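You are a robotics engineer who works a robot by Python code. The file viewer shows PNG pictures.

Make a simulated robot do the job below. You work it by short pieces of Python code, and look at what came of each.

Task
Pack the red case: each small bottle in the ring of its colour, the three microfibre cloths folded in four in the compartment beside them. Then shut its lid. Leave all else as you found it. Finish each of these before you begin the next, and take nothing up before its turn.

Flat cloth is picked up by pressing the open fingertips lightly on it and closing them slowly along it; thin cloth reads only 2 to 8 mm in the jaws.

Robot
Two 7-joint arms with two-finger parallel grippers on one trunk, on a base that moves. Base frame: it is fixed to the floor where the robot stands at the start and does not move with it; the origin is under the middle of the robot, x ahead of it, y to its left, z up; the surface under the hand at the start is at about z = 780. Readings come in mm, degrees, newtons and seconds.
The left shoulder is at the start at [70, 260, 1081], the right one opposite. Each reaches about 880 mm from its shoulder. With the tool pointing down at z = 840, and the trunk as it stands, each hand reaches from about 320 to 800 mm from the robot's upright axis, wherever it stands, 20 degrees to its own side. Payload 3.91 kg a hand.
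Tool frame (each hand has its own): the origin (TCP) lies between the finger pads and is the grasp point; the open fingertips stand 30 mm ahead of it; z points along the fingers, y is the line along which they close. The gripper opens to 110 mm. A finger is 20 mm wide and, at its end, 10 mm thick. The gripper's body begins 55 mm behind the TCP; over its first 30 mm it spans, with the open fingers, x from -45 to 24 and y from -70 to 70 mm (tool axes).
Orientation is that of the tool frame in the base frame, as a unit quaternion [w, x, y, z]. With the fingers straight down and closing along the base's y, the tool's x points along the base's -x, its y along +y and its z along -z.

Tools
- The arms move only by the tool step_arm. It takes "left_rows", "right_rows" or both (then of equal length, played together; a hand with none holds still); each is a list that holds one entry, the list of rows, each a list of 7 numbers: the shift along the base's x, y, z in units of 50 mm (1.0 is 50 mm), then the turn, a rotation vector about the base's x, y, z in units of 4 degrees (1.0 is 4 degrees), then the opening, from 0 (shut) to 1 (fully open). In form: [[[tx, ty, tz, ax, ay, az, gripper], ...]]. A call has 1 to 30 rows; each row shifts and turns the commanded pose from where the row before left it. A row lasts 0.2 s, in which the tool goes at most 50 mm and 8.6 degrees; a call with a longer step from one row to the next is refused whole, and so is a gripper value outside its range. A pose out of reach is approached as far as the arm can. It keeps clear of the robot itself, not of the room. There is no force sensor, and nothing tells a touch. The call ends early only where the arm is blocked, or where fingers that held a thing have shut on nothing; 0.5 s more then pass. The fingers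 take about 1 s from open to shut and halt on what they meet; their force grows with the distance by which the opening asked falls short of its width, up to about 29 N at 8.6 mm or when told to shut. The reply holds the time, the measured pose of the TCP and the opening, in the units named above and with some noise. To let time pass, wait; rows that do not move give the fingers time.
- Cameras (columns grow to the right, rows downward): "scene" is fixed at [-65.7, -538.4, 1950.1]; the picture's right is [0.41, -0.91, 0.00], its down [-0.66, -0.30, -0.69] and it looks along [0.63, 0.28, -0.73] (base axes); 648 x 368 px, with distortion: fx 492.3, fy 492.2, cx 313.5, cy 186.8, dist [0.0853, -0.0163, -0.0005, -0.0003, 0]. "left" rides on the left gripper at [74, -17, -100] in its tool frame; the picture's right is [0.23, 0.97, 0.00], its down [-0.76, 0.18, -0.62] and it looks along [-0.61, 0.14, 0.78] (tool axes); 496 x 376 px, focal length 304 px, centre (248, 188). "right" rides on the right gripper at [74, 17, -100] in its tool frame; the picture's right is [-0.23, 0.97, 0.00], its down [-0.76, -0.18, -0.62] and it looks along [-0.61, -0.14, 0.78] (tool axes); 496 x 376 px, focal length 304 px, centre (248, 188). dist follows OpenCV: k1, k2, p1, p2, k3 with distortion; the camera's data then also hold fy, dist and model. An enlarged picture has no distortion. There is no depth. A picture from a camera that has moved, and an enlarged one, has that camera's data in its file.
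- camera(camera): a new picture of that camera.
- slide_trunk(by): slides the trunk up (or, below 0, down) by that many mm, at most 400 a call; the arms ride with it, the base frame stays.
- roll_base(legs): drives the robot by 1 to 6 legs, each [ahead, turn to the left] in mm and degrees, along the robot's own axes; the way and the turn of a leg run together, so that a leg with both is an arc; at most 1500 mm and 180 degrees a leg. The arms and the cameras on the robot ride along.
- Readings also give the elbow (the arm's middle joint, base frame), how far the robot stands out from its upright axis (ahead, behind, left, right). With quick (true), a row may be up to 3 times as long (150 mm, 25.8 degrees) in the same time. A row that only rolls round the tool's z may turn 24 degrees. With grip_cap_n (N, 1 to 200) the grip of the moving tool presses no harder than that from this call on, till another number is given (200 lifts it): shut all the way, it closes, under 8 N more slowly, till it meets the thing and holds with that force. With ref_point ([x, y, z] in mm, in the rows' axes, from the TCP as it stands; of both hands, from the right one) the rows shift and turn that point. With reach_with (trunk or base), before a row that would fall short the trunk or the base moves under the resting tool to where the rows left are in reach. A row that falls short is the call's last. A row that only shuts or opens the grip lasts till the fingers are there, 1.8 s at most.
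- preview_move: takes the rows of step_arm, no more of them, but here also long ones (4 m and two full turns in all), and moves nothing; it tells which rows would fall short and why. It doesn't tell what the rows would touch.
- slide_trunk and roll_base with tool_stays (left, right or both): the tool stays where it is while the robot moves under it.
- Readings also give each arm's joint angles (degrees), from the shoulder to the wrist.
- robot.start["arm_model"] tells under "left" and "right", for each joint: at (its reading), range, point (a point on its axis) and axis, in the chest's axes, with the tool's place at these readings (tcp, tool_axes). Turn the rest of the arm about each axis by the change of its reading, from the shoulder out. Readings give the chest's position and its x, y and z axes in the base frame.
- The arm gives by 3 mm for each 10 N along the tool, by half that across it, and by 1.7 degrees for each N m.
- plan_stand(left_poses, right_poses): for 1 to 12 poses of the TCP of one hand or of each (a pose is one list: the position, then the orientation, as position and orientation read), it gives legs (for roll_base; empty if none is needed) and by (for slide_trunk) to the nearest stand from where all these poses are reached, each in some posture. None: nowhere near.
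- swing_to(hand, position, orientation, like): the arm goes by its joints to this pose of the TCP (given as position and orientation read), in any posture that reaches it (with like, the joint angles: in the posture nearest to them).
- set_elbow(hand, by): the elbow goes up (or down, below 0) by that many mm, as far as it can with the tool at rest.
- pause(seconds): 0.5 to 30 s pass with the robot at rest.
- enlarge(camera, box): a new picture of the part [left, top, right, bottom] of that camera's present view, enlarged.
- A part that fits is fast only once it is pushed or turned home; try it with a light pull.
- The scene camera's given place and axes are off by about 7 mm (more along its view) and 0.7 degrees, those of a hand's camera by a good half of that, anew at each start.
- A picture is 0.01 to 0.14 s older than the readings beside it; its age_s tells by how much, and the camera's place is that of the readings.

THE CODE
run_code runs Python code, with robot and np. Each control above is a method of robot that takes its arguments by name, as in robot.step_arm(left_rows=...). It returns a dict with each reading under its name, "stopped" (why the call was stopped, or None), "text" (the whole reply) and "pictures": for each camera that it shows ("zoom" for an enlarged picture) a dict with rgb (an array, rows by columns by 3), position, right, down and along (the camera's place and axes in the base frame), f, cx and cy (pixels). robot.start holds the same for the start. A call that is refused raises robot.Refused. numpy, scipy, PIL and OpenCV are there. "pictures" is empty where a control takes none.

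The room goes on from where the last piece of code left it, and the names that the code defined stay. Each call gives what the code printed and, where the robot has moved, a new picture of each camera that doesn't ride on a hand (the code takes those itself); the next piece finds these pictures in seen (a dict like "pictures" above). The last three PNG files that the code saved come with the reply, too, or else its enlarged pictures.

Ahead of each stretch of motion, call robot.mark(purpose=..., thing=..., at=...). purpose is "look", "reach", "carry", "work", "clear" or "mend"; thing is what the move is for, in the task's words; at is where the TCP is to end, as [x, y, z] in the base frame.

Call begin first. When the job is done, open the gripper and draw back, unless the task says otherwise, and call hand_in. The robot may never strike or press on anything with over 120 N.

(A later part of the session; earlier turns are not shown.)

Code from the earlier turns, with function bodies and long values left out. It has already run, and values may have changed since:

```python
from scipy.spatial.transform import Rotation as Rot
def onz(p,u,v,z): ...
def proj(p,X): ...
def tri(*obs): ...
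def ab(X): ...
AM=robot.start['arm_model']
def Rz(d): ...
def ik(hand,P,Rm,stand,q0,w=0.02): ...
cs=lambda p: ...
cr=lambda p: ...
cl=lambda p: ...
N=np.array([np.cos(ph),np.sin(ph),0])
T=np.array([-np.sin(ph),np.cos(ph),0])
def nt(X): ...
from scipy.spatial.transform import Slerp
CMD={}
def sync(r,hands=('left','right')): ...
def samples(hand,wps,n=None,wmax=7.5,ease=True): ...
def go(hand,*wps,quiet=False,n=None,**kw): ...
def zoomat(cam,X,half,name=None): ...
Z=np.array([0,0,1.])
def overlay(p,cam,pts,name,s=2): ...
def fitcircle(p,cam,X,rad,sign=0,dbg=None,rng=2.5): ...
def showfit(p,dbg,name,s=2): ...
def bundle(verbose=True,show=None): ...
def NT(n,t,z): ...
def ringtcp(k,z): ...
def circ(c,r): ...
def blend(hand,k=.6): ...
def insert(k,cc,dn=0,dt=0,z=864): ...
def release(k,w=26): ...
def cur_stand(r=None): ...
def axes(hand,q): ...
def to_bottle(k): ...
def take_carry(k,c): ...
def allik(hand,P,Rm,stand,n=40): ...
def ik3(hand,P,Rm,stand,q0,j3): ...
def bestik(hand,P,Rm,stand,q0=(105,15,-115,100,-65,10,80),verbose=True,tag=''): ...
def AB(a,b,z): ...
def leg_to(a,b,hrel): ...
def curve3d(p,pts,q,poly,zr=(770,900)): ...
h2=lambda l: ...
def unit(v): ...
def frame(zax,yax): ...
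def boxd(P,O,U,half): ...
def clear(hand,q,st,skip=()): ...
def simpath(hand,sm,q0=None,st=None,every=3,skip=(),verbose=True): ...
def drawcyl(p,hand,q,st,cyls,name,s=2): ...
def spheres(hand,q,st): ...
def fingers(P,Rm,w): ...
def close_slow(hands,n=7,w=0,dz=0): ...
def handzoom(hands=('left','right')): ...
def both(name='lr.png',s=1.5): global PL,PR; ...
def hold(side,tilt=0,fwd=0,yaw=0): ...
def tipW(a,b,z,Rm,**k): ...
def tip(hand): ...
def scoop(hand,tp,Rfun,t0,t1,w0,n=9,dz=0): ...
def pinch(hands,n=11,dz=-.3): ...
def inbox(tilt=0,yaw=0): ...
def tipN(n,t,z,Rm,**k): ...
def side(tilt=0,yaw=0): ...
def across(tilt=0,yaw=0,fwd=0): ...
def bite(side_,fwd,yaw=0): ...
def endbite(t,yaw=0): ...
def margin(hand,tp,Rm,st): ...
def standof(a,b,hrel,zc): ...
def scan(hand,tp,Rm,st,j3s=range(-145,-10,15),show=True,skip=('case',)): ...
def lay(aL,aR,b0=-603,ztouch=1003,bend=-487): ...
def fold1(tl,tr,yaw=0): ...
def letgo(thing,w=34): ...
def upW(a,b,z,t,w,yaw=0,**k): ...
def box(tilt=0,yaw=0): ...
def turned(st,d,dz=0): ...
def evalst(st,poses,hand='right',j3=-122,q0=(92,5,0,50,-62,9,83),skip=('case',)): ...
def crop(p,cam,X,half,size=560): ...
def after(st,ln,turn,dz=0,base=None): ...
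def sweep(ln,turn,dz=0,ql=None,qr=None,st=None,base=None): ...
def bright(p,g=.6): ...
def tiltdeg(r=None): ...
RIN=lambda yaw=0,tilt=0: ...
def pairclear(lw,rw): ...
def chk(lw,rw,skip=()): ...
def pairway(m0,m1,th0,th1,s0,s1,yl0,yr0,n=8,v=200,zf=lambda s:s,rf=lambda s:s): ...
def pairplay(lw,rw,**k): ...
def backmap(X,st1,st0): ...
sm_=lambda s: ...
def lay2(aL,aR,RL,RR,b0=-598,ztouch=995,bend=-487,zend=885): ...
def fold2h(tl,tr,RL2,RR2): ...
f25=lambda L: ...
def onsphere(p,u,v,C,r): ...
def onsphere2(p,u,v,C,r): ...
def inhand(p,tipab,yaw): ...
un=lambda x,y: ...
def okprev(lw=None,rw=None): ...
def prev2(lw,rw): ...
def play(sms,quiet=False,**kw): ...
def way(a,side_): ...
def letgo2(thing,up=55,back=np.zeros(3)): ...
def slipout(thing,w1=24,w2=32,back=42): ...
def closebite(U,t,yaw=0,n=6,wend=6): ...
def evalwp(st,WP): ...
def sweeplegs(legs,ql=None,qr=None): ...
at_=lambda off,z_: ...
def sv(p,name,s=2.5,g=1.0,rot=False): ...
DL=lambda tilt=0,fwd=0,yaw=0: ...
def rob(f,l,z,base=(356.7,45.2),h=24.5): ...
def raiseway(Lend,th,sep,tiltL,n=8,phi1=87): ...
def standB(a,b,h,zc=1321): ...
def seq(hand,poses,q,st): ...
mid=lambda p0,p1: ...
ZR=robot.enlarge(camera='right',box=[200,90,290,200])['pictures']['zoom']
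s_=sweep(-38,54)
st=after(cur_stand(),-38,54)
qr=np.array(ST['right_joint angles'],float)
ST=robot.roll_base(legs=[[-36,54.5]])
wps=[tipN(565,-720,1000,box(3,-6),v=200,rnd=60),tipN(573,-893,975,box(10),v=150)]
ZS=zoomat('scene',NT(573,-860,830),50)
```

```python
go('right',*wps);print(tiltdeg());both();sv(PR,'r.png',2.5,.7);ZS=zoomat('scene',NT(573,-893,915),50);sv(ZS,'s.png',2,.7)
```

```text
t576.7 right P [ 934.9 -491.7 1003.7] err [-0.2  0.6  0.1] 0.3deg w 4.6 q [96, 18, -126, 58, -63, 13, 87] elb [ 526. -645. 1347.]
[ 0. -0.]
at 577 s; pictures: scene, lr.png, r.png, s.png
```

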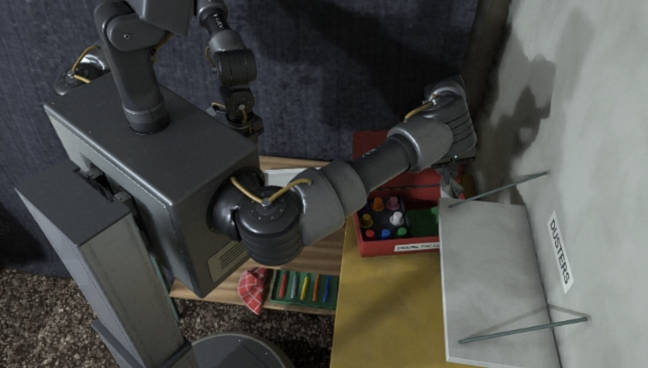

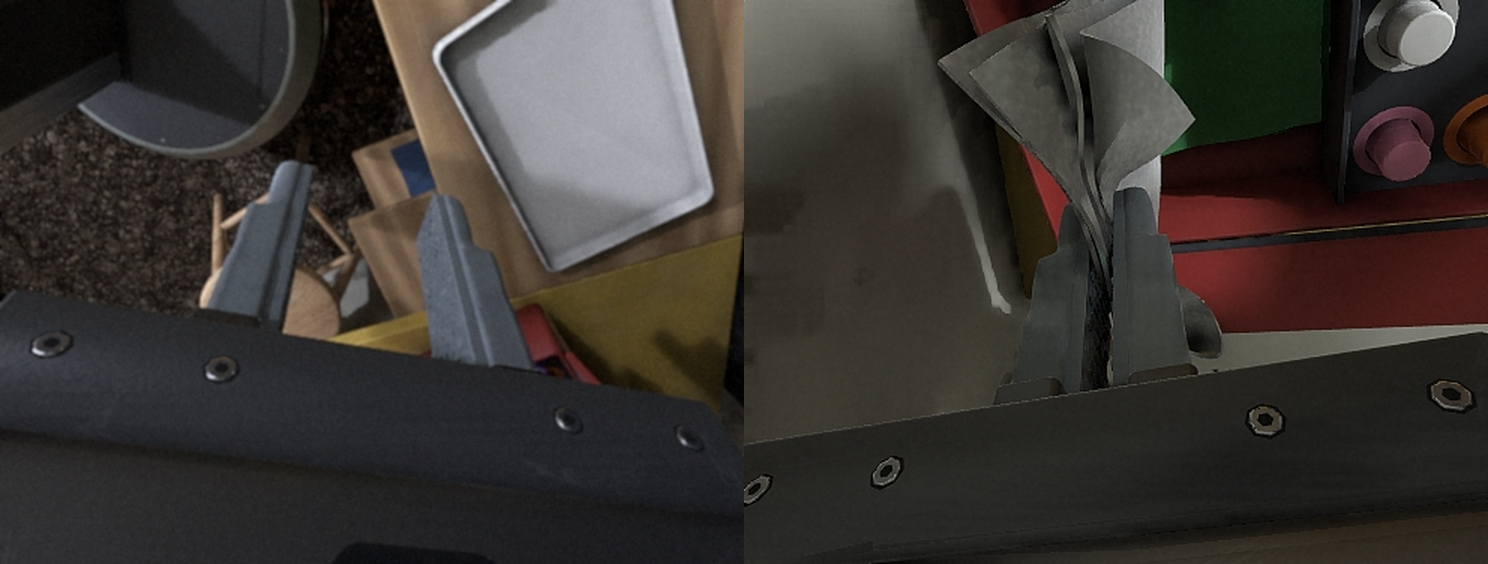

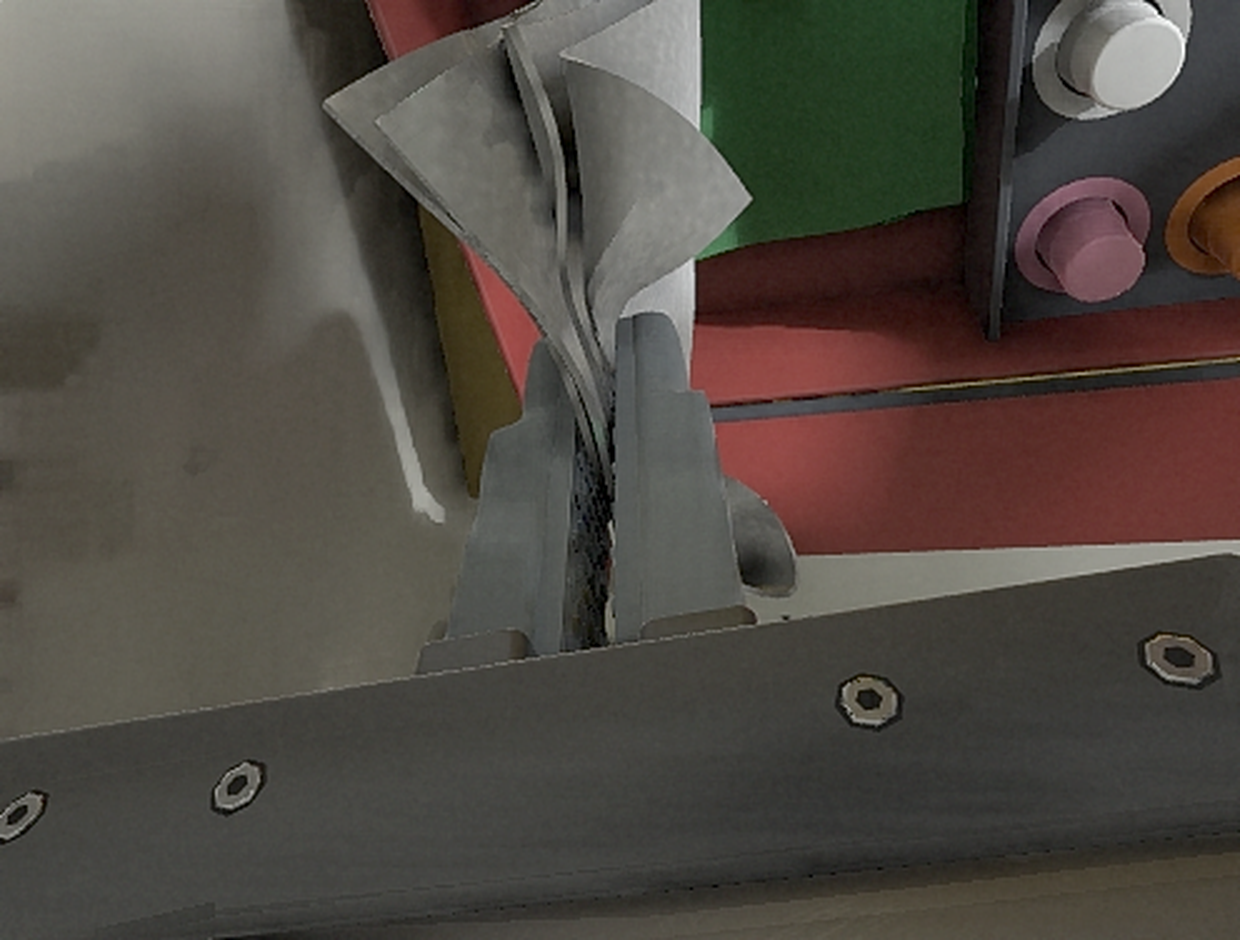

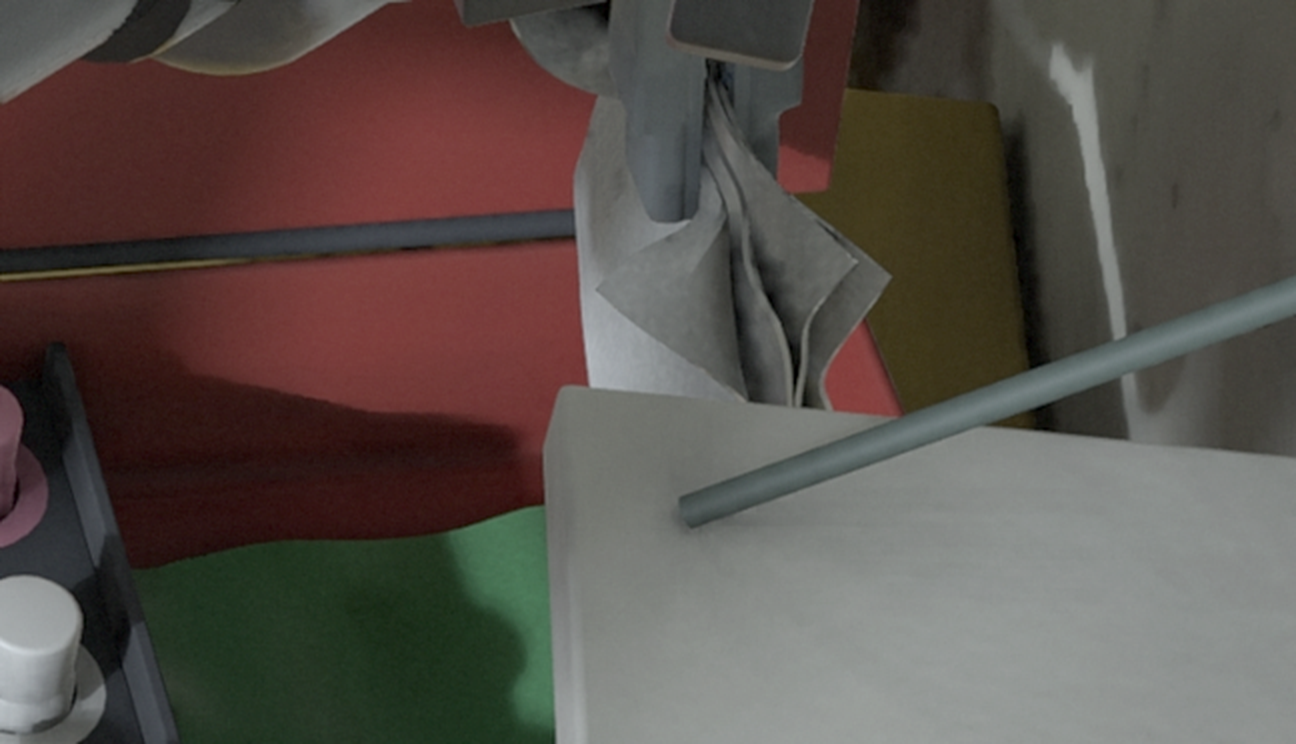

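```python
blend('right',1.)
T0=nt(AB(*tip('right')));print('tip',T0)
for nm,(a_,b_) in {'bottom flap':((752,198),(596,290)),'top corner':((324,105),(892,278)),'inner corner':((375,122),(858,262)),'loop':((795,585),(512,25))}.items():
    X,e=tri((cr(PR),a_[0]/2.5,a_[1]/2.5),(cs(ZS),b_[0]/2,b_[1]/2));print(nm,nt(X),(nt(X)-T0).round(),e)
print('green far edge',[nt(onz(cr(PR),x/2.5,y/2.5,803)).round().tolist() for x,y in [(700,258),(850,228),(962,203),(965,100),(975,5)]])
print('divider',[nt(onz(cr(PR),x/2.5,y/2.5,843)).round().tolist() for x,y in [(993,335),(1015,100)]],'right wall',[nt(onz(cr(PR),x/2.5,y/2.5,860)).round().tolist() for x,y in [(370,5),(480,290),(520,390)]],'back',[nt(onz(cr(PR),x/2.5,y/2.5,860)).round().tolist() for x,y in [(720,405),(1200,358)]])
```

```text
tip [ 573.1 -892.4  975.1]
bottom flap [ 547.3 -862.9  971.4] [-26.  29.  -4.] [0.2, 0.2]
top corner [ 514.6 -907.6 1006.1] [-58. -15.  31.] [0.7, 0.7]
inner corner [ 517.2 -900.8 1008.6] [-56.  -8.  33.] [0.6, 0.6]
loop [ 613.  -860.6  990.1] [40. 32. 15.] [5.0, 5.0]
green far edge [[631.0, -901.0, 803.0], [628.0, -842.0, 803.0], [625.0, -802.0, 803.0], [589.0, -803.0, 803.0], [561.0, -801.0, 803.0]]
divider [[658.0, -797.0, 843.0], [579.0, -796.0, 843.0]] right wall [[516.0, -972.0, 860.0], [606.0, -971.0, 860.0], [650.0, -970.0, 860.0]] back [[665.0, -893.0, 860.0], [664.0, -739.0, 860.0]]
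at 577 s; pictures: none, as the robot has not moved
```

```python
wps=[tipN(570,-937,923,box(18),v=90,rnd=12),tipN(570,-912,903,box(19),v=60,rnd=12),tipN(570,-878,874,box(20),v=60,rnd=12),tipN(570,-856,848,box(21),v=60,rnd=8),tipN(570,-849,833,box(22),v=50,rnd=5),tipN(570,-852,819,box(22),v=40)]
simpath('right',samples('right',wps),skip=('case',));simpath('right',samples('right',wps))
if okprev(None,wps):
    go('right',*wps);print(tiltdeg());both();sv(PR,'r.png',2.5,.7);ZS=zoomat('scene',NT(573,-860,830),50);sv(ZS,'s.png',2,.7)
```

```text
right rows 18 end q [  80.   13. -129.   60.  -52.  -11.   98.] elb [ 541. -617. 1243.] err 0.0 [(54, 'wall', 'housing', 3), (56, 'lid', 'housing', 17), (63, 'wallshelf', 'fore', 17), (71, 'rod1', 'fore', 17)]
right rows 18 end q [  80.   13. -129.   60.  -52.  -11.   98.] elb [ 541. -617. 1243.] err 0.0 [(16, 'case', 'housing', 17), (54, 'wall', 'housing', 3), (56, 'lid', 'housing', 17), (63, 'wallshelf', 'fore', 17)]
every row is in reach
t580.7 right P [ 909.7 -452.8  846.4] err [0.2 0.2 0.5] 0.2deg w 4.5 q [78, 14, -121, 59, -56, -16, 93] elb [ 531. -623. 1229.]
[0. 0.]
at 581 s; pictures: scene, lr.png, r.png, s.png
```

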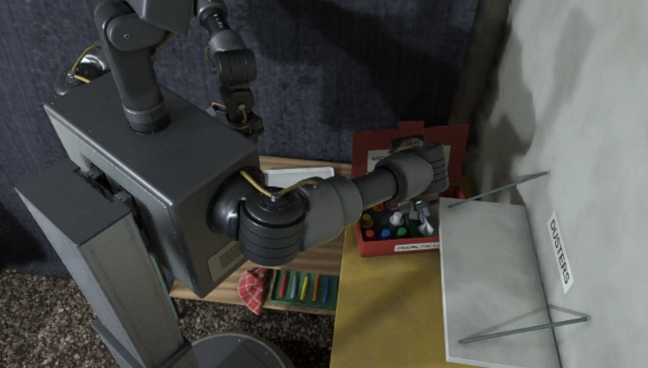

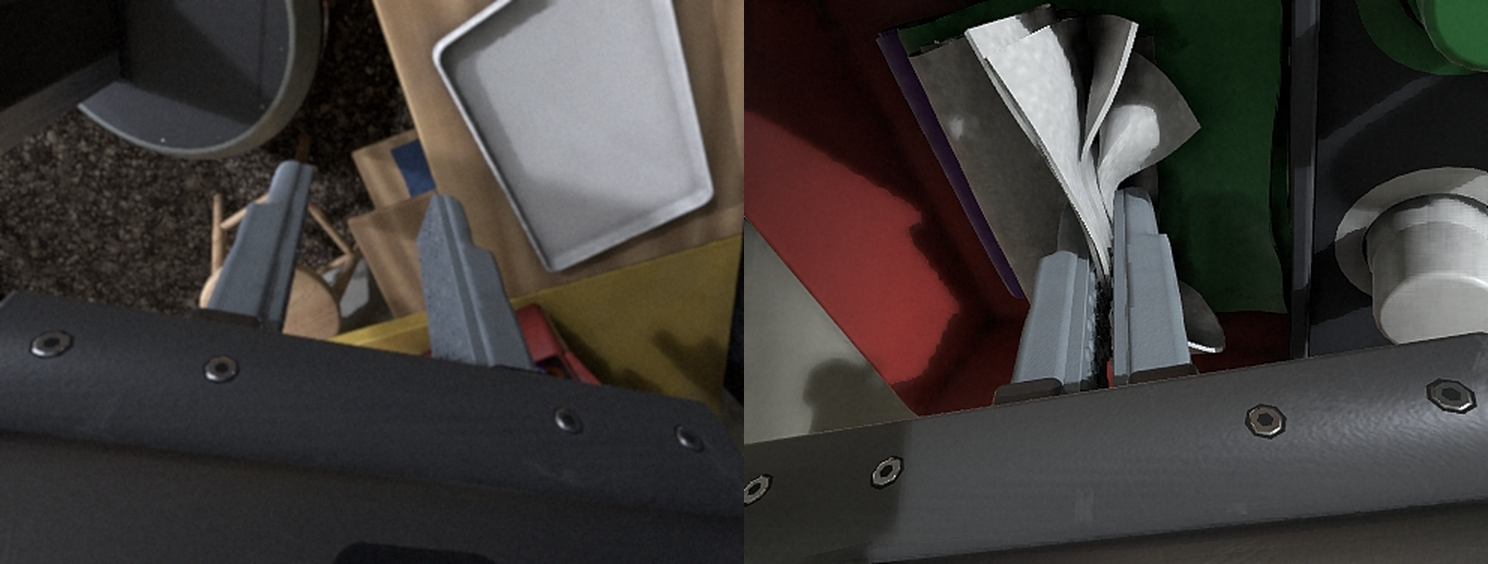

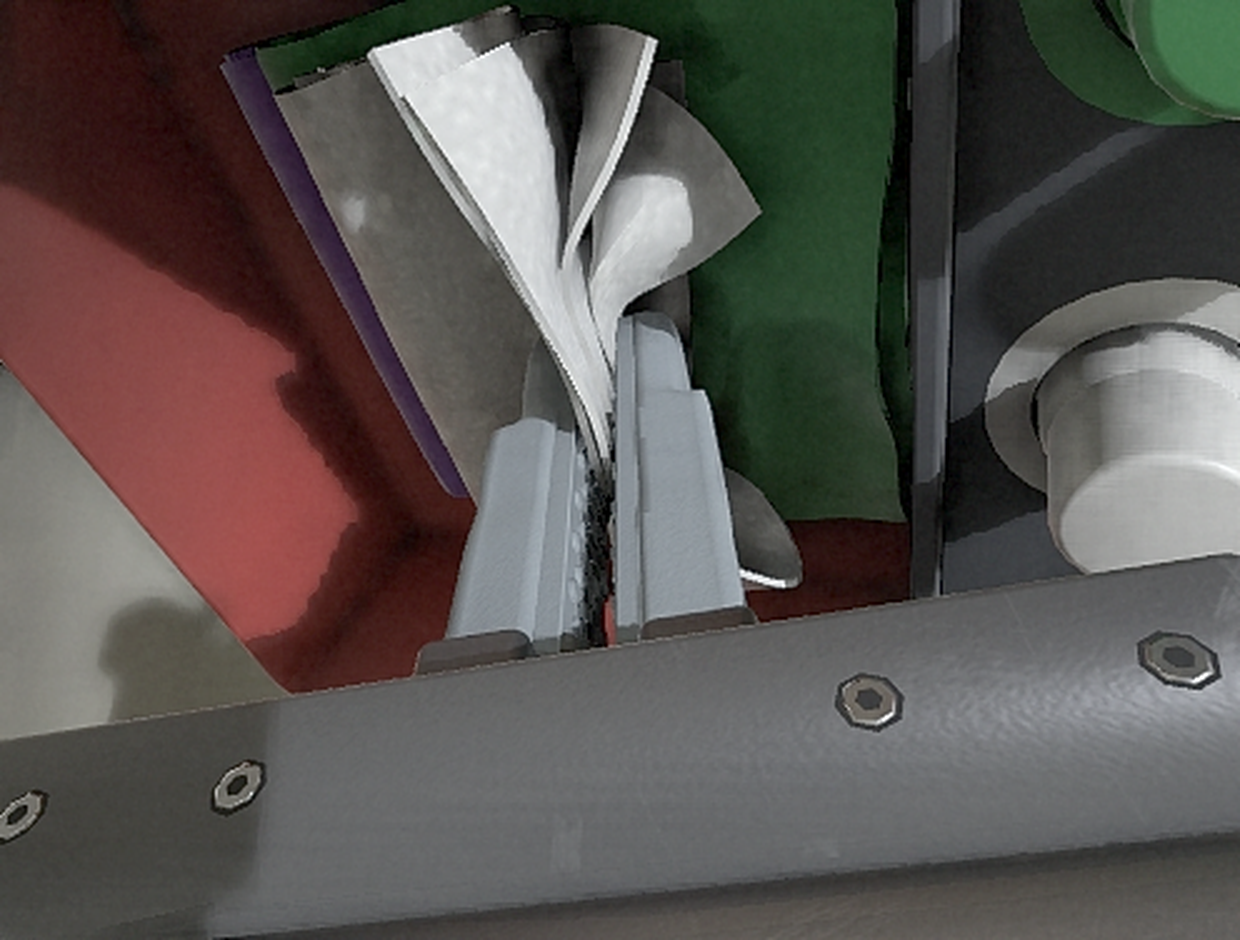

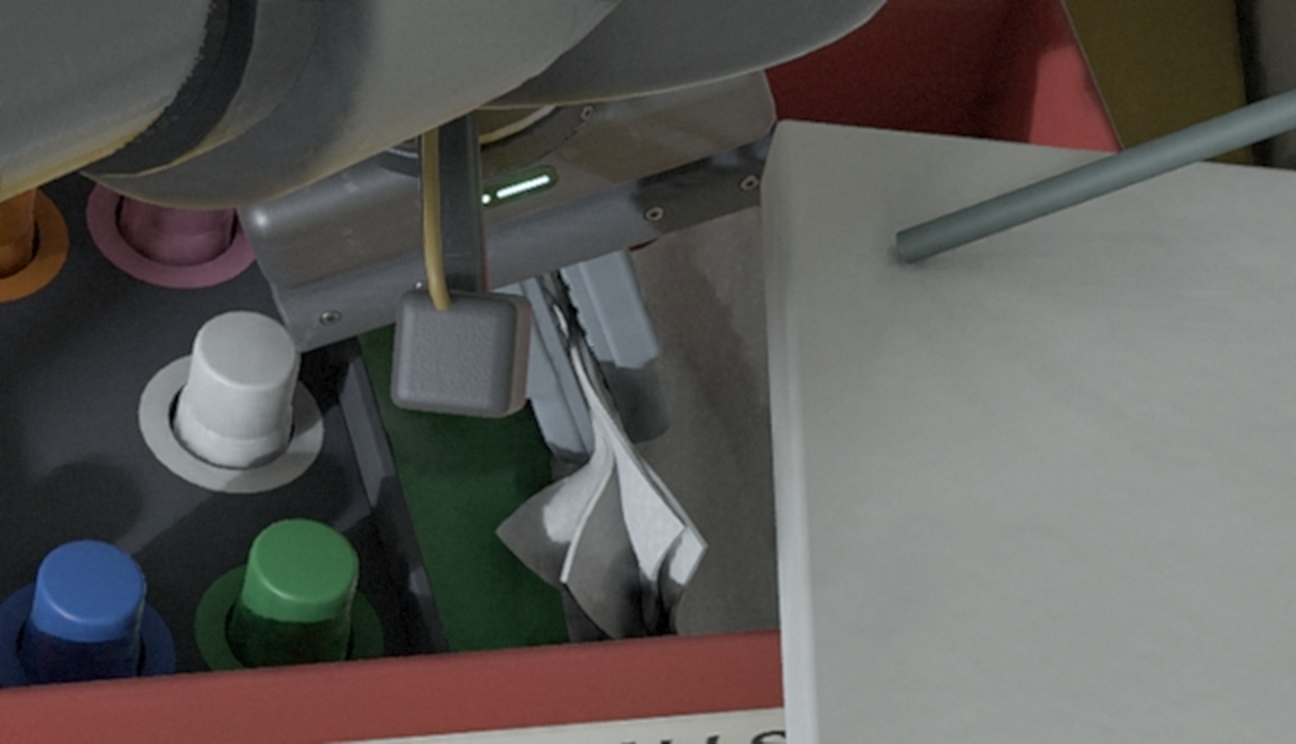

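```python
print('spine',[nt(onz(cr(PR),x/2.5,y/2.5,812)).round().tolist() for x,y in [(277,95),(370,290),(470,500)]],'bend',[nt(onz(cr(PR),x/2.5,y/2.5,808)).round().tolist() for x,y in [(683,62),(690,300)]])
X,e=tri((cr(PR),761/2.5,211/2.5),(cs(ZS),496/2,533/2));print('flap',nt(X),e)
w1=tipN(570,-843,817,box(14),w=26,v=20);w2=tipN(570,-828,826,box(10),w=28,v=40,rnd=5);w3=tipN(570,-826,872,box(5),w=28,v=80)
simpath('right',samples('right',[w1,w2,w3]))
robot.mark(purpose='clear',thing='white microfibre cloth',at=np.round(w3['P']).tolist())
go('right',w1,n=3,quiet=True);go('right',w2,w3);both();sv(PR,'r.png',2.5,.7);ZS=zoomat('scene',NT(573,-860,830),50);sv(ZS,'s.png',2,.7)
```

```text
spine [[516.0, -910.0, 812.0], [556.0, -910.0, 812.0], [618.0, -910.0, 812.0]] bend [[523.0, -832.0, 808.0], [563.0, -838.0, 808.0]]
flap [ 546.5 -821.9  809.8] [0.6, 0.6]
right rows 8 end q [  83.   18. -115.   59.  -63.    3.   88.] elb [ 521. -644. 1267.] err 0.0 [(19, 'case', 'housing', 0), (50, 'wallshelf', 'fore', 1), (56, 'rod1', 'fore', 1), (57, 'lid', 'housing', 0)]
t583.5 right P [ 900.4 -437.3  900.7] err [-0.4  0.3 -0.2] 0.4deg w 28.6 q [84, 18, -117, 60, -62, 3, 89] elb [ 522. -645. 1271.]
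at 584 s; pictures: scene, lr.png, r.png, s.png
```

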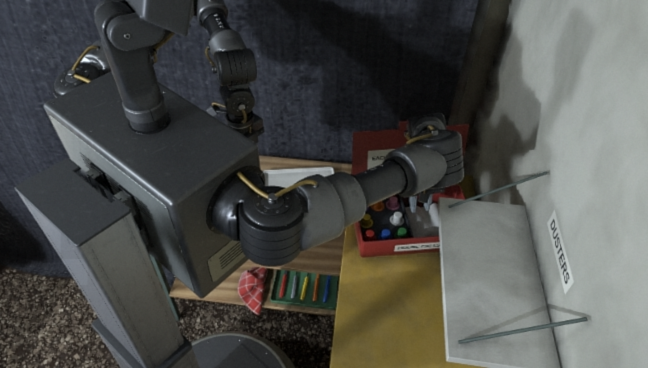

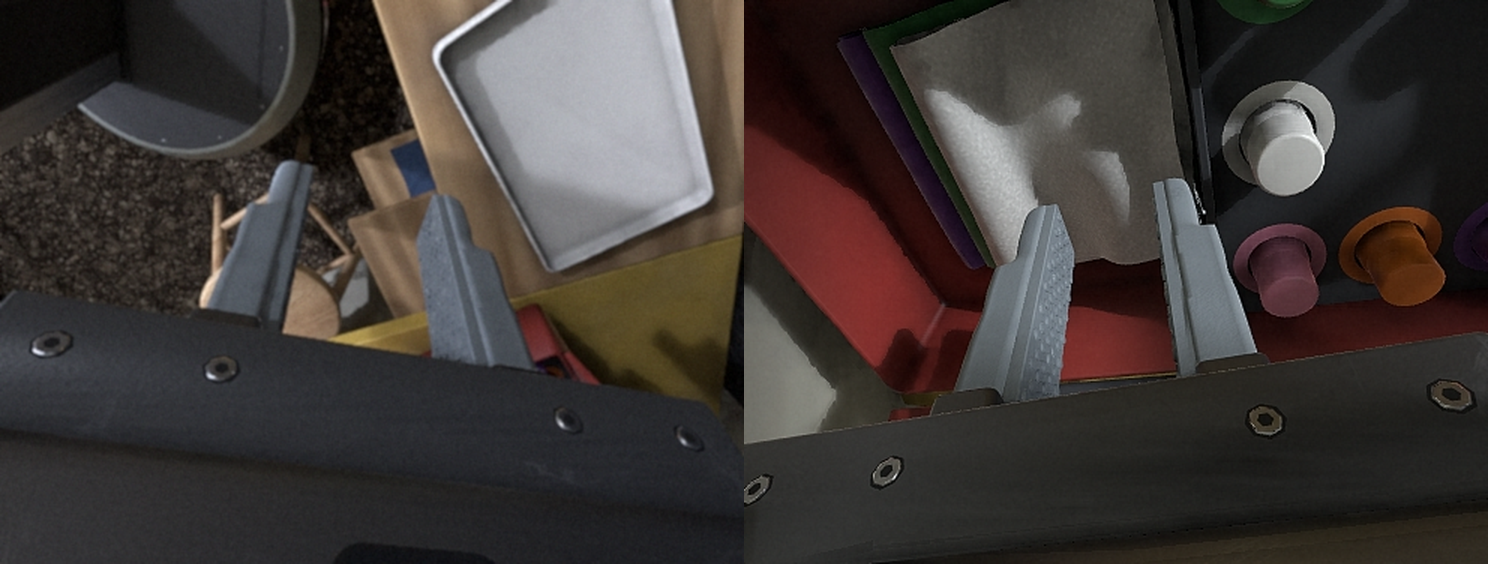

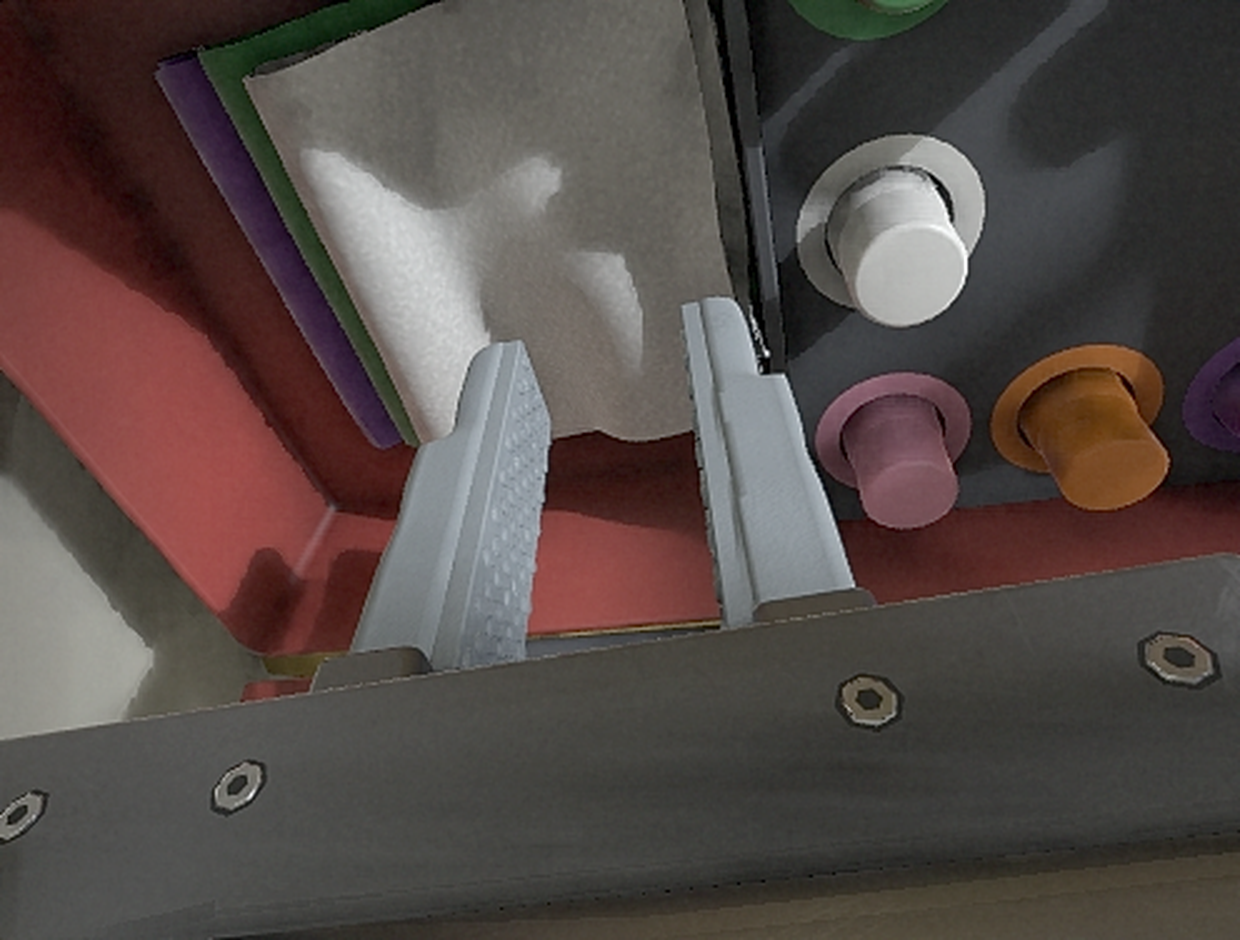

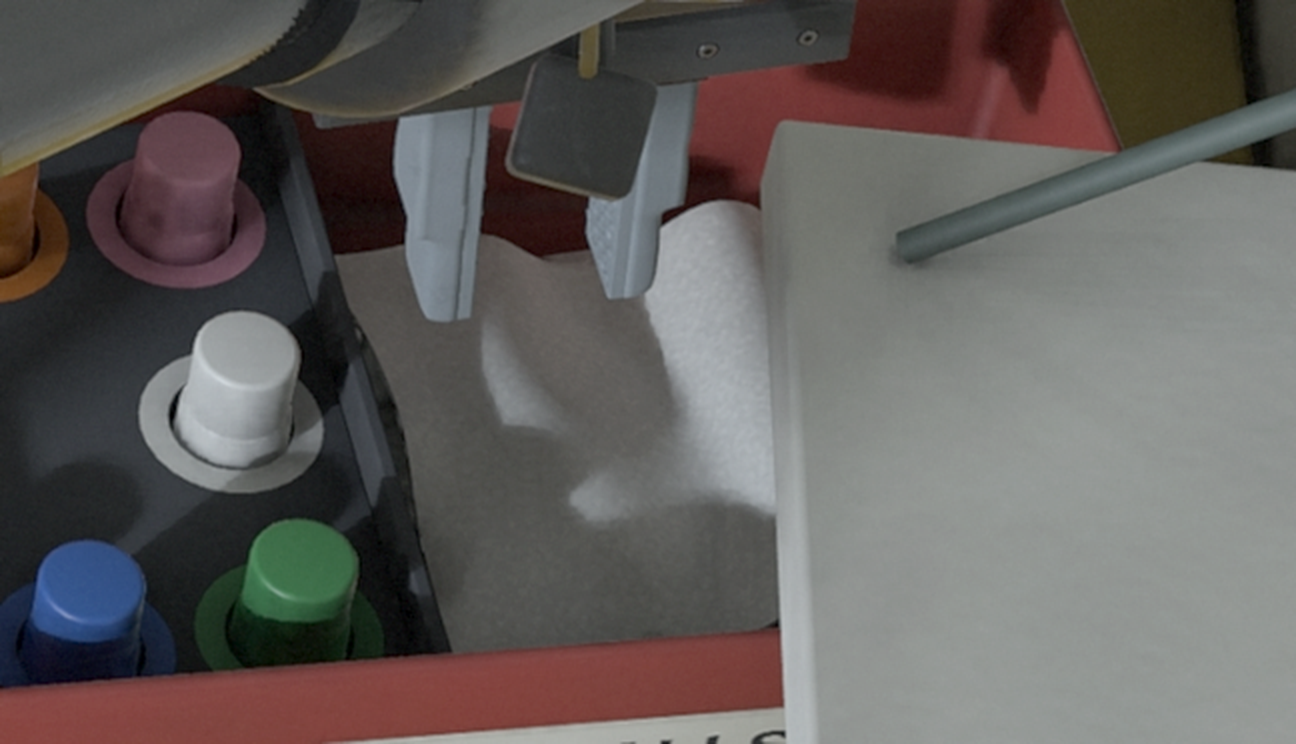

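```python
ZR=robot.enlarge(camera='right',box=[215,0,375,190])['pictures']['zoom'];sv(ZR,'r.png',2.5,.5)
ZS2=zoomat('scene',NT(573,-815,830),30);sv(ZS2,'s.png',2,.5)
def c3(p,pts,q,poly,zr):
    poly=np.array(poly,float)
    for u,v in pts:
        zs_=np.arange(*zr,.5);X=np.array([onz(p,u,v,z) for z in zs_]);uv=proj(q,X);best=np.full(len(X),1e9)
        for a_,b_ in zip(poly[:-1],poly[1:]):
            s=np.clip((uv-a_)@(b_-a_)/((b_-a_)@(b_-a_)),0,1);best=np.minimum(best,np.linalg.norm(uv-a_-s[:,None]*(b_-a_),axis=1))
        i=best.argmin();print('  ',nt(X[i]),round(best[i],1))
c3(cr(PR),f25([(685,3),(700,100),(712,190),(722,250),(732,292)]),cs(ZS),[(x/2,y/2) for x,y in [(340,290),(365,330),(395,385),(410,460),(420,540),(435,600),(450,650)]],(800,860))
print('far edge');c3(cr(PR),f25([(560,437),(600,430),(640,440),(690,433)]),cs(ZS),[(x/2,y/2) for x,y in [(335,255),(400,245),(480,235),(515,243),(548,260),(590,252)]],(800,860))
```

```text
[ 523.9 -805.2  805. ] 0.1
   [ 543.3 -805.1  806. ] 0.1
   [ 561.6 -805.2  813.5] 0.1
   [ 574.1 -804.7  819.5] 0.1
   [ 584.  -803.8  822.5] 0.0
far edge
   [ 636.2 -866.6  800. ] 4.0
   [ 635.6 -852.8  800. ] 0.6
   [ 641.6 -840.9  800. ] 0.6
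   [ 641.5 -824.5  800. ] 2.1
at 584 s; pictures: r.png, s.png
```

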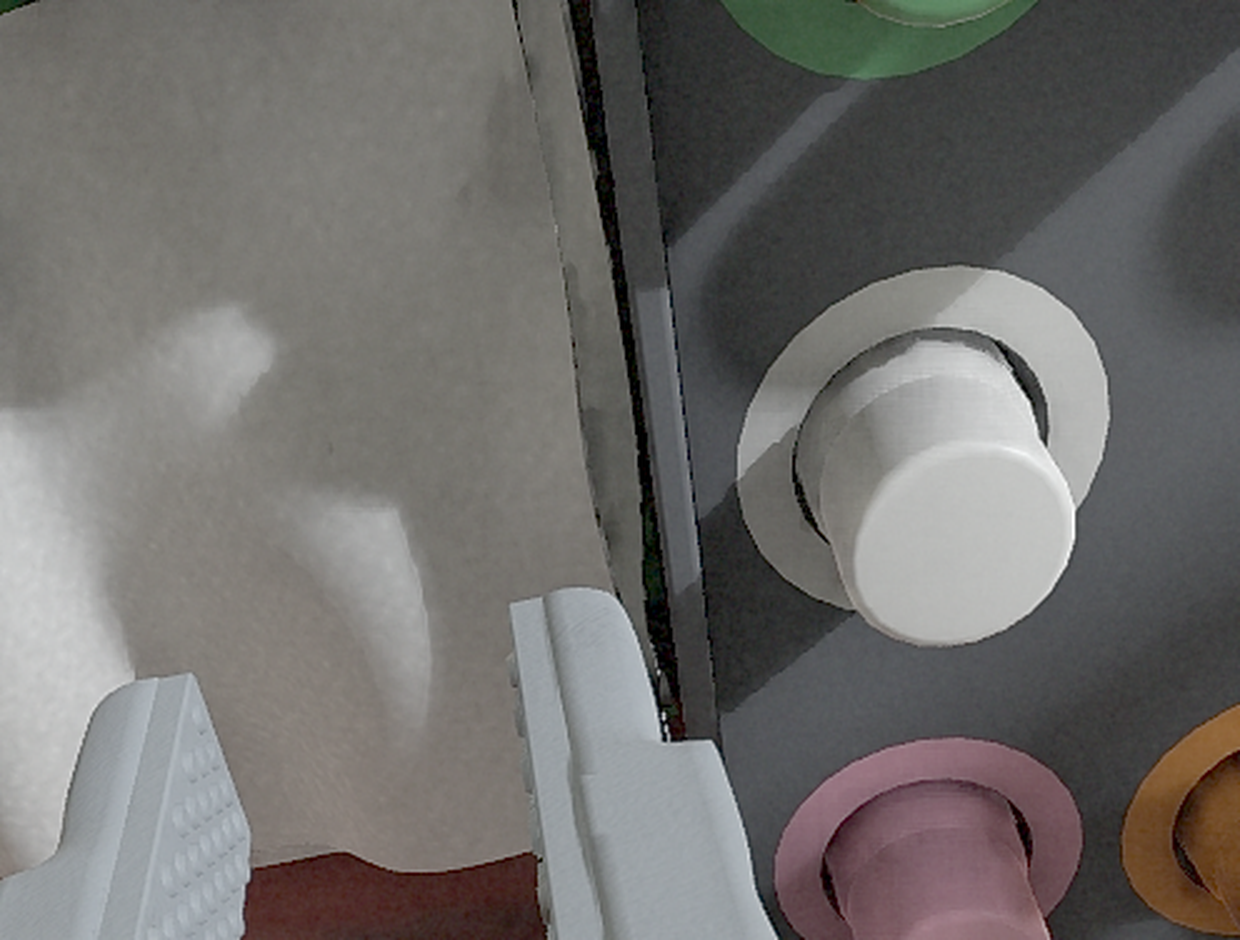

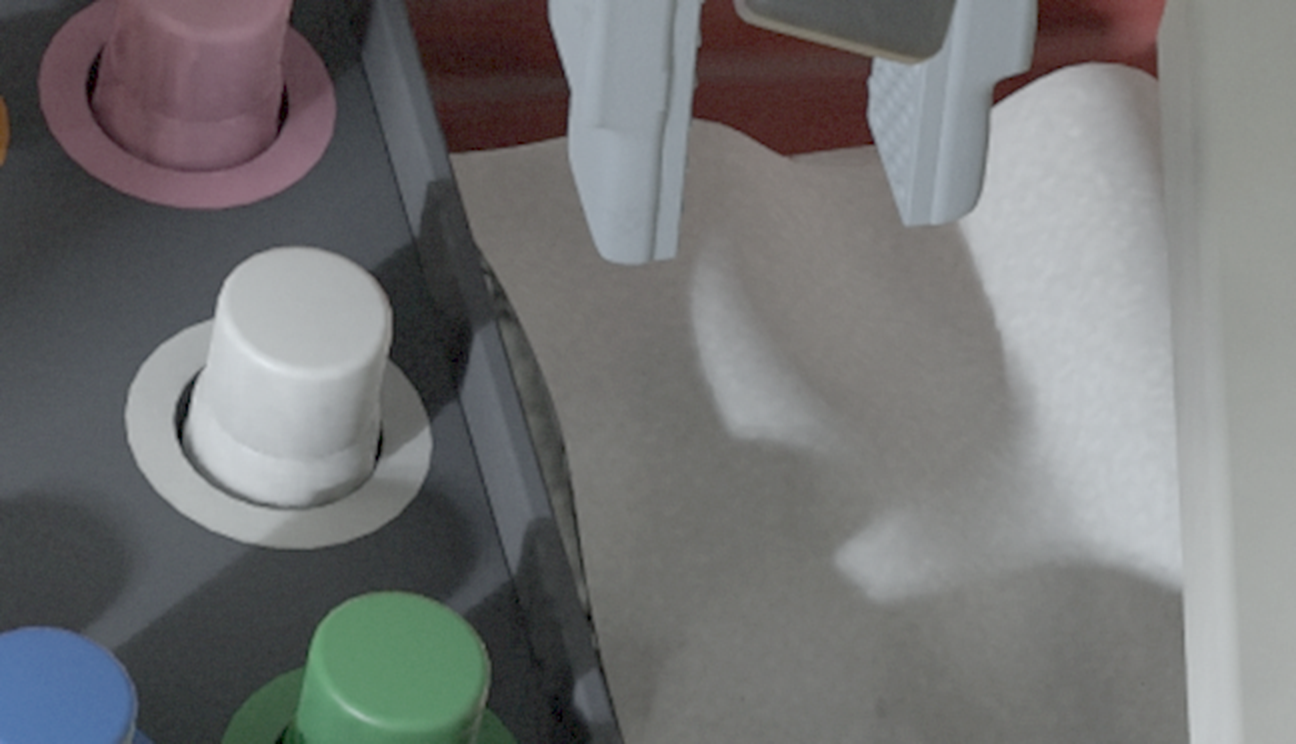

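```python
print([(j['range']) for j in robot.start['arm_model']['right']['joints']] if 'joints' in robot.start['arm_model']['right'] else robot.start['arm_model']['right'].keys())
HN,HZ=668.,862.
rr=lambda th:-N*np.cos(np.radians(th))+Z*np.sin(np.radians(th))
mm=lambda th:N*np.sin(np.radians(th))+Z*np.cos(np.radians(th))
def lidR(thh,gam,s=1):
    z=-(np.cos(np.radians(gam))*rr(thh)+np.sin(np.radians(gam))*T);return frame(z,s*mm(thh))
def lidP(th,rad,t,off=0): return NT(HN,t,HZ)+rad*rr(th)+off*mm(th)
for s in (1,-1): print(s,nt(lidR(90,40,s)[:,0]).round(2))
```

```text
dict_keys(['at', 'range', 'point', 'axis', 'slides', 'tcp', 'tool_axes'])
1 [ 0.   0.8 -0.6]
-1 [-0.  -0.8  0.6]
at 584 s; pictures: none, as the robot has not moved
```

```python
print(np.array(AM['right']['range']).round().tolist())
st=cur_stand();q00=np.array(ST['right_joint angles'],float)
def arcposes(gam0,gam1,d0,d1,s,tt=-800,n=9):
    out=[]
    for k in np.linspace(0,1,n):
        th=106*(1-k);Rm=lidR(th+d0+(d1-d0)*k,gam0+(gam1-gam0)*k,s);out.append((lidP(th,200,tt)-29*Rm[:,2],Rm))
    return out
def track(hand,poses,q,st,skip=('lid','tab','case')):
    rg=np.array(AM[hand]['range']);P0,R0,_=CMD[hand];sl=Slerp([0,1],Rot.from_matrix([R0,poses[0][1]]))
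    for k in np.linspace(0,1,6)[1:-1]: q,e,pts=ik(hand,P0+(poses[0][0]-P0)*k,sl(k).as_matrix(),st,q,w=.05)
    em=0;mg=1e9;cl_=(1e9,);qs=[]
    for i,(P,Rm) in enumerate(poses):
        q,e,pts=ik(hand,P,Rm,st,q,w=.05);em=max(em,e);m_=np.minimum(q-rg[:,0],rg[:,1]-q)
        if m_.min()<mg: mg=m_.min();jm=(int(m_.argmin())+1,i)
        c_=clear(hand,q,st,skip)[0]
        if c_[0]<cl_[0]: cl_=(*c_,i)
        qs.append(q)
    return round(em,1),round(mg),jm,cl_,qs[0].round().tolist(),qs[-1].round().tolist()
for s in (1,-1):
  for g0,g1 in [(25,35),(35,45),(45,55)]:
    for d0,d1 in [(-15,30),(-15,15)]:
        print(s,g0,g1,d0,d1,track('right',arcposes(g0,g1,d0,d1,s),q00,st))
```

```text
[[-66.0, 170.0], [-23.0, 147.0], [-147.0, 147.0], [2.0, 144.0], [-84.0, 84.0], [-115.0, 115.0], [-172.0, 172.0]]
1 25 35 -15 30 (56.6, 0, (5, 1), (-45, 'wallshelf', 'elbow', 4), [93.0, -9.0, -104.0, 29.0, -83.0, -11.0, 171.0], [-6.0, 34.0, -23.0, 105.0, 7.0, -26.0, 103.0])
1 25 35 -15 15 (51.8, 0, (5, 1), (-32, 'wallshelf', 'elbow', 3), [93.0, -9.0, -104.0, 29.0, -83.0, -11.0, 171.0], [-11.0, 23.0, -9.0, 97.0, -1.0, -5.0, 102.0])
1 35 45 -15 30 (61.7, 0, (5, 0), (-30, 'wallshelf', 'elbow', 3), [90.0, -11.0, -97.0, 28.0, -84.0, -28.0, 172.0], [1.0, 37.0, -45.0, 103.0, 37.0, -30.0, 99.0])
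1 35 45 -15 15 (54.7, 0, (5, 0), (-2, 'wallshelf', 'elbow', 2), [90.0, -11.0, -97.0, 28.0, -84.0, -28.0, 172.0], [-10.0, 22.0, -19.0, 98.0, 18.0, -8.0, 99.0])
1 45 55 -15 30 (37.4, 0, (5, 0), (-41, 'wallshelf', 'elbow', 5), [85.0, -12.0, -88.0, 28.0, -84.0, -50.0, 172.0], [34.0, 37.0, -105.0, 94.0, 84.0, -47.0, 105.0])
1 45 55 -15 15 (37.2, 0, (5, 0), (-17, 'wallshelf', 'elbow', 7), [85.0, -12.0, -88.0, 28.0, -84.0, -50.0, 172.0], [28.0, 36.0, -100.0, 88.0, 83.0, -34.0, 119.0])
-1 25 35 -15 30 (0.3, 0, (3, 6), (-38, 'wallshelf', 'fore', 8), [104.0, -13.0, -145.0, 48.0, -61.0, 23.0, 18.0], [62.0, 43.0, -144.0, 100.0, 68.0, -44.0, -37.0])
-1 25 35 -15 15 (0.3, 1, (3, 5), (-48, 'wallshelf', 'elbow', 8), [104.0, -13.0, -145.0, 48.0, -61.0, 23.0, 18.0], [51.0, 42.0, -139.0, 89.0, 80.0, -33.0, -33.0])
-1 35 45 -15 30 (10.5, 0, (5, 7), (0, 'wallshelf', 'cam', 5), [104.0, -15.0, -144.0, 53.0, -64.0, 12.0, 23.0], [70.0, 18.0, -147.0, 98.0, -84.0, -102.0, 119.0])
-1 35 45 -15 15 (1.8, 0, (5, 8), (-36, 'wallshelf', 'fore', 7), [104.0, -15.0, -144.0, 53.0, -64.0, 12.0, 23.0], [42.0, 40.0, -125.0, 89.0, 84.0, -37.0, -46.0])
-1 45 55 -15 30 (8.4, 0, (5, 5), (10, 'wallshelf', 'elbow', 8), [102.0, -18.0, -146.0, 56.0, -68.0, 3.0, 29.0], [70.0, 21.0, -142.0, 98.0, -62.0, -101.0, 93.0])
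-1 45 55 -15 15 (15.4, 0, (3, 4), (1, 'wallshelf', 'elbow', 8), [102.0, -18.0, -146.0, 56.0, -68.0, 3.0, 29.0], [66.0, 19.0, -146.0, 93.0, -59.0, -109.0, 107.0])
at 584 s; pictures: none, as the robot has not moved
```

```python
q0L=np.array(ST['left_joint angles'],float);print(q0L,np.array(AM['left']['range']).round().tolist())
for nm,st_ in [('here',st),('turn-20',after(st,0,-20))]:
  for s in (1,-1):
    for g0,g1 in [(20,35),(30,45),(40,55)]:
      for d0,d1 in [(-15,30),(-10,15)]:
        print(nm,s,g0,g1,d0,d1,track('left',arcposes(g0,g1,d0,d1,s),q0L,st_))
```

```text
[ 103.5   15.3 -112.1  137.8  -67.9   -4.3  117.3] [[-66.0, 170.0], [-23.0, 147.0], [-147.0, 147.0], [2.0, 144.0], [-84.0, 84.0], [-115.0, 115.0], [-172.0, 172.0]]
here 1 20 35 -15 30 (106.5, 0, (2, 3), (62, 'back', 'housing', 0), [99.0, -23.0, -144.0, 34.0, -27.0, 39.0, 136.0], [47.0, -23.0, -106.0, 55.0, 17.0, -67.0, 19.0])
here 1 20 35 -10 15 (129.4, 0, (2, 3), (54, 'back', 'housing', 0), [97.0, -23.0, -147.0, 29.0, -23.0, 45.0, 140.0], [47.0, -23.0, -114.0, 54.0, 27.0, -67.0, 5.0])
here 1 30 45 -15 30 (87.1, 0, (2, 2), (56, 'wallshelf', 'housing', 4), [94.0, -19.0, -118.0, 32.0, -46.0, 19.0, 112.0], [46.0, -23.0, -109.0, 52.0, 25.0, -59.0, 12.0])
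here 1 30 45 -10 15 (107.7, 0, (2, 2), (56, 'back', 'housing', 0), [93.0, -19.0, -119.0, 29.0, -43.0, 25.0, 114.0], [44.0, -23.0, -114.0, 50.0, 37.0, -56.0, -6.0])
here 1 40 55 -15 30 (69.1, 0, (2, 3), (56, 'wallshelf', 'housing', 4), [91.0, -7.0, -105.0, 52.0, -40.0, -2.0, 110.0], [42.0, -23.0, -109.0, 48.0, 33.0, -49.0, 4.0])
here 1 40 55 -10 15 (86.2, 0, (2, 3), (55, 'wallshelf', 'housing', 4), [90.0, -7.0, -104.0, 50.0, -39.0, 2.0, 110.0], [39.0, -23.0, -111.0, 46.0, 42.0, -44.0, -14.0])
here -1 20 35 -15 30 (106.6, 0, (2, 0), (46, 'wallshelf', 'cam', 6), [99.0, -23.0, -145.0, 34.0, -27.0, 39.0, -43.0], [47.0, -23.0, -106.0, 55.0, 17.0, -67.0, -161.0])
here -1 20 35 -10 15 (129.5, 0, (2, 3), (46, 'wallshelf', 'cam', 5), [97.0, -23.0, -147.0, 29.0, -23.0, 45.0, -40.0], [48.0, -23.0, -114.0, 54.0, 26.0, -68.0, -172.0])
here -1 30 45 -15 30 (87.2, 0, (2, 1), (46, 'wallshelf', 'cam', 5), [101.0, -20.0, -143.0, 43.0, -22.0, 27.0, -40.0], [46.0, -23.0, -109.0, 52.0, 25.0, -59.0, -168.0])
here -1 30 45 -10 15 (108.7, 0, (2, 2), (42, 'wallshelf', 'cam', 5), [99.0, -19.0, -142.0, 40.0, -20.0, 31.0, -40.0], [48.0, -23.0, -118.0, 52.0, 28.0, -62.0, -172.0])
here -1 40 55 -15 30 (69.2, 0, (2, 3), (42, 'wallshelf', 'cam', 5), [102.0, -14.0, -138.0, 57.0, -17.0, 9.0, -41.0], [44.0, -23.0, -111.0, 49.0, 31.0, -50.0, -172.0])
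here -1 40 55 -10 15 (89.1, 0, (2, 2), (42, 'wallshelf', 'cam', 5), [101.0, -12.0, -136.0, 55.0, -15.0, 12.0, -41.0], [48.0, -23.0, -122.0, 50.0, 31.0, -55.0, -172.0])
turn-20 1 20 35 -15 30 (26.7, 0, (2, 5), (25, 'wallshelf', 'housing', 5), [100.0, 11.0, -114.0, 62.0, -57.0, 10.0, 122.0], [50.0, -23.0, -105.0, 40.0, 5.0, -84.0, 40.0])
turn-20 1 20 35 -10 15 (50.4, 0, (2, 4), (21, 'wallshelf', 'housing', 5), [99.0, 13.0, -113.0, 60.0, -55.0, 14.0, 122.0], [51.0, -23.0, -115.0, 40.0, 8.0, -88.0, 35.0])
turn-20 1 30 45 -15 30 (8.5, 0, (2, 5), (41, 'wallshelf', 'housing', 5), [98.0, 19.0, -109.0, 75.0, -50.0, -5.0, 125.0], [51.0, -23.0, -113.0, 39.0, 8.0, -80.0, 43.0])
turn-20 1 30 45 -10 15 (30.6, 0, (2, 5), (37, 'back', 'elbow', 0), [97.0, 21.0, -108.0, 74.0, -48.0, -1.0, 124.0], [51.0, -23.0, -123.0, 39.0, 13.0, -84.0, 35.0])
turn-20 1 40 55 -15 30 (0.4, 0, (2, 6), (21, 'back', 'elbow', 0), [94.0, 25.0, -107.0, 85.0, -42.0, -18.0, 123.0], [56.0, -23.0, -125.0, 43.0, -13.0, -78.0, 72.0])
turn-20 1 40 55 -10 15 (12.5, 0, (2, 6), (15, 'back', 'elbow', 0), [93.0, 27.0, -106.0, 84.0, -40.0, -14.0, 123.0], [50.0, -23.0, -131.0, 37.0, 18.0, -79.0, 35.0])
turn-20 -1 20 35 -15 30 (26.8, 0, (2, 5), (-6, 'wallshelf', 'cam', 6), [107.0, 8.0, -132.0, 66.0, -41.0, 18.0, -45.0], [50.0, -23.0, -105.0, 40.0, 5.0, -84.0, -140.0])
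turn-20 -1 20 35 -10 15 (50.4, 0, (2, 4), (-7, 'wallshelf', 'cam', 5), [105.0, 10.0, -131.0, 65.0, -39.0, 21.0, -46.0], [51.0, -23.0, -115.0, 40.0, 8.0, -88.0, -145.0])
turn-20 -1 30 45 -15 30 (8.6, 0, (2, 5), (3, 'wallshelf', 'cam', 6), [106.0, 15.0, -128.0, 78.0, -37.0, 2.0, -45.0], [51.0, -23.0, -113.0, 39.0, 8.0, -80.0, -137.0])
turn-20 -1 30 45 -10 15 (30.7, 0, (2, 5), (-1, 'wallshelf', 'cam', 5), [106.0, 16.0, -130.0, 77.0, -32.0, 6.0, -43.0], [51.0, -23.0, -123.0, 39.0, 13.0, -84.0, -145.0])
turn-20 -1 40 55 -15 30 (0.4, 0, (2, 4), (29, 'wallshelf', 'cam', 6), [112.0, 12.0, -146.0, 87.0, -15.0, -9.0, -35.0], [56.0, -23.0, -125.0, 43.0, -13.0, -78.0, -108.0])
turn-20 -1 40 55 -10 15 (12.6, 0, (2, 4), (25, 'wallshelf', 'cam', 5), [111.0, 14.0, -147.0, 87.0, -10.0, -6.0, -34.0], [50.0, -23.0, -131.0, 37.0, 18.0, -79.0, -145.0])
at 584 s; pictures: none, as the robot has not moved
```

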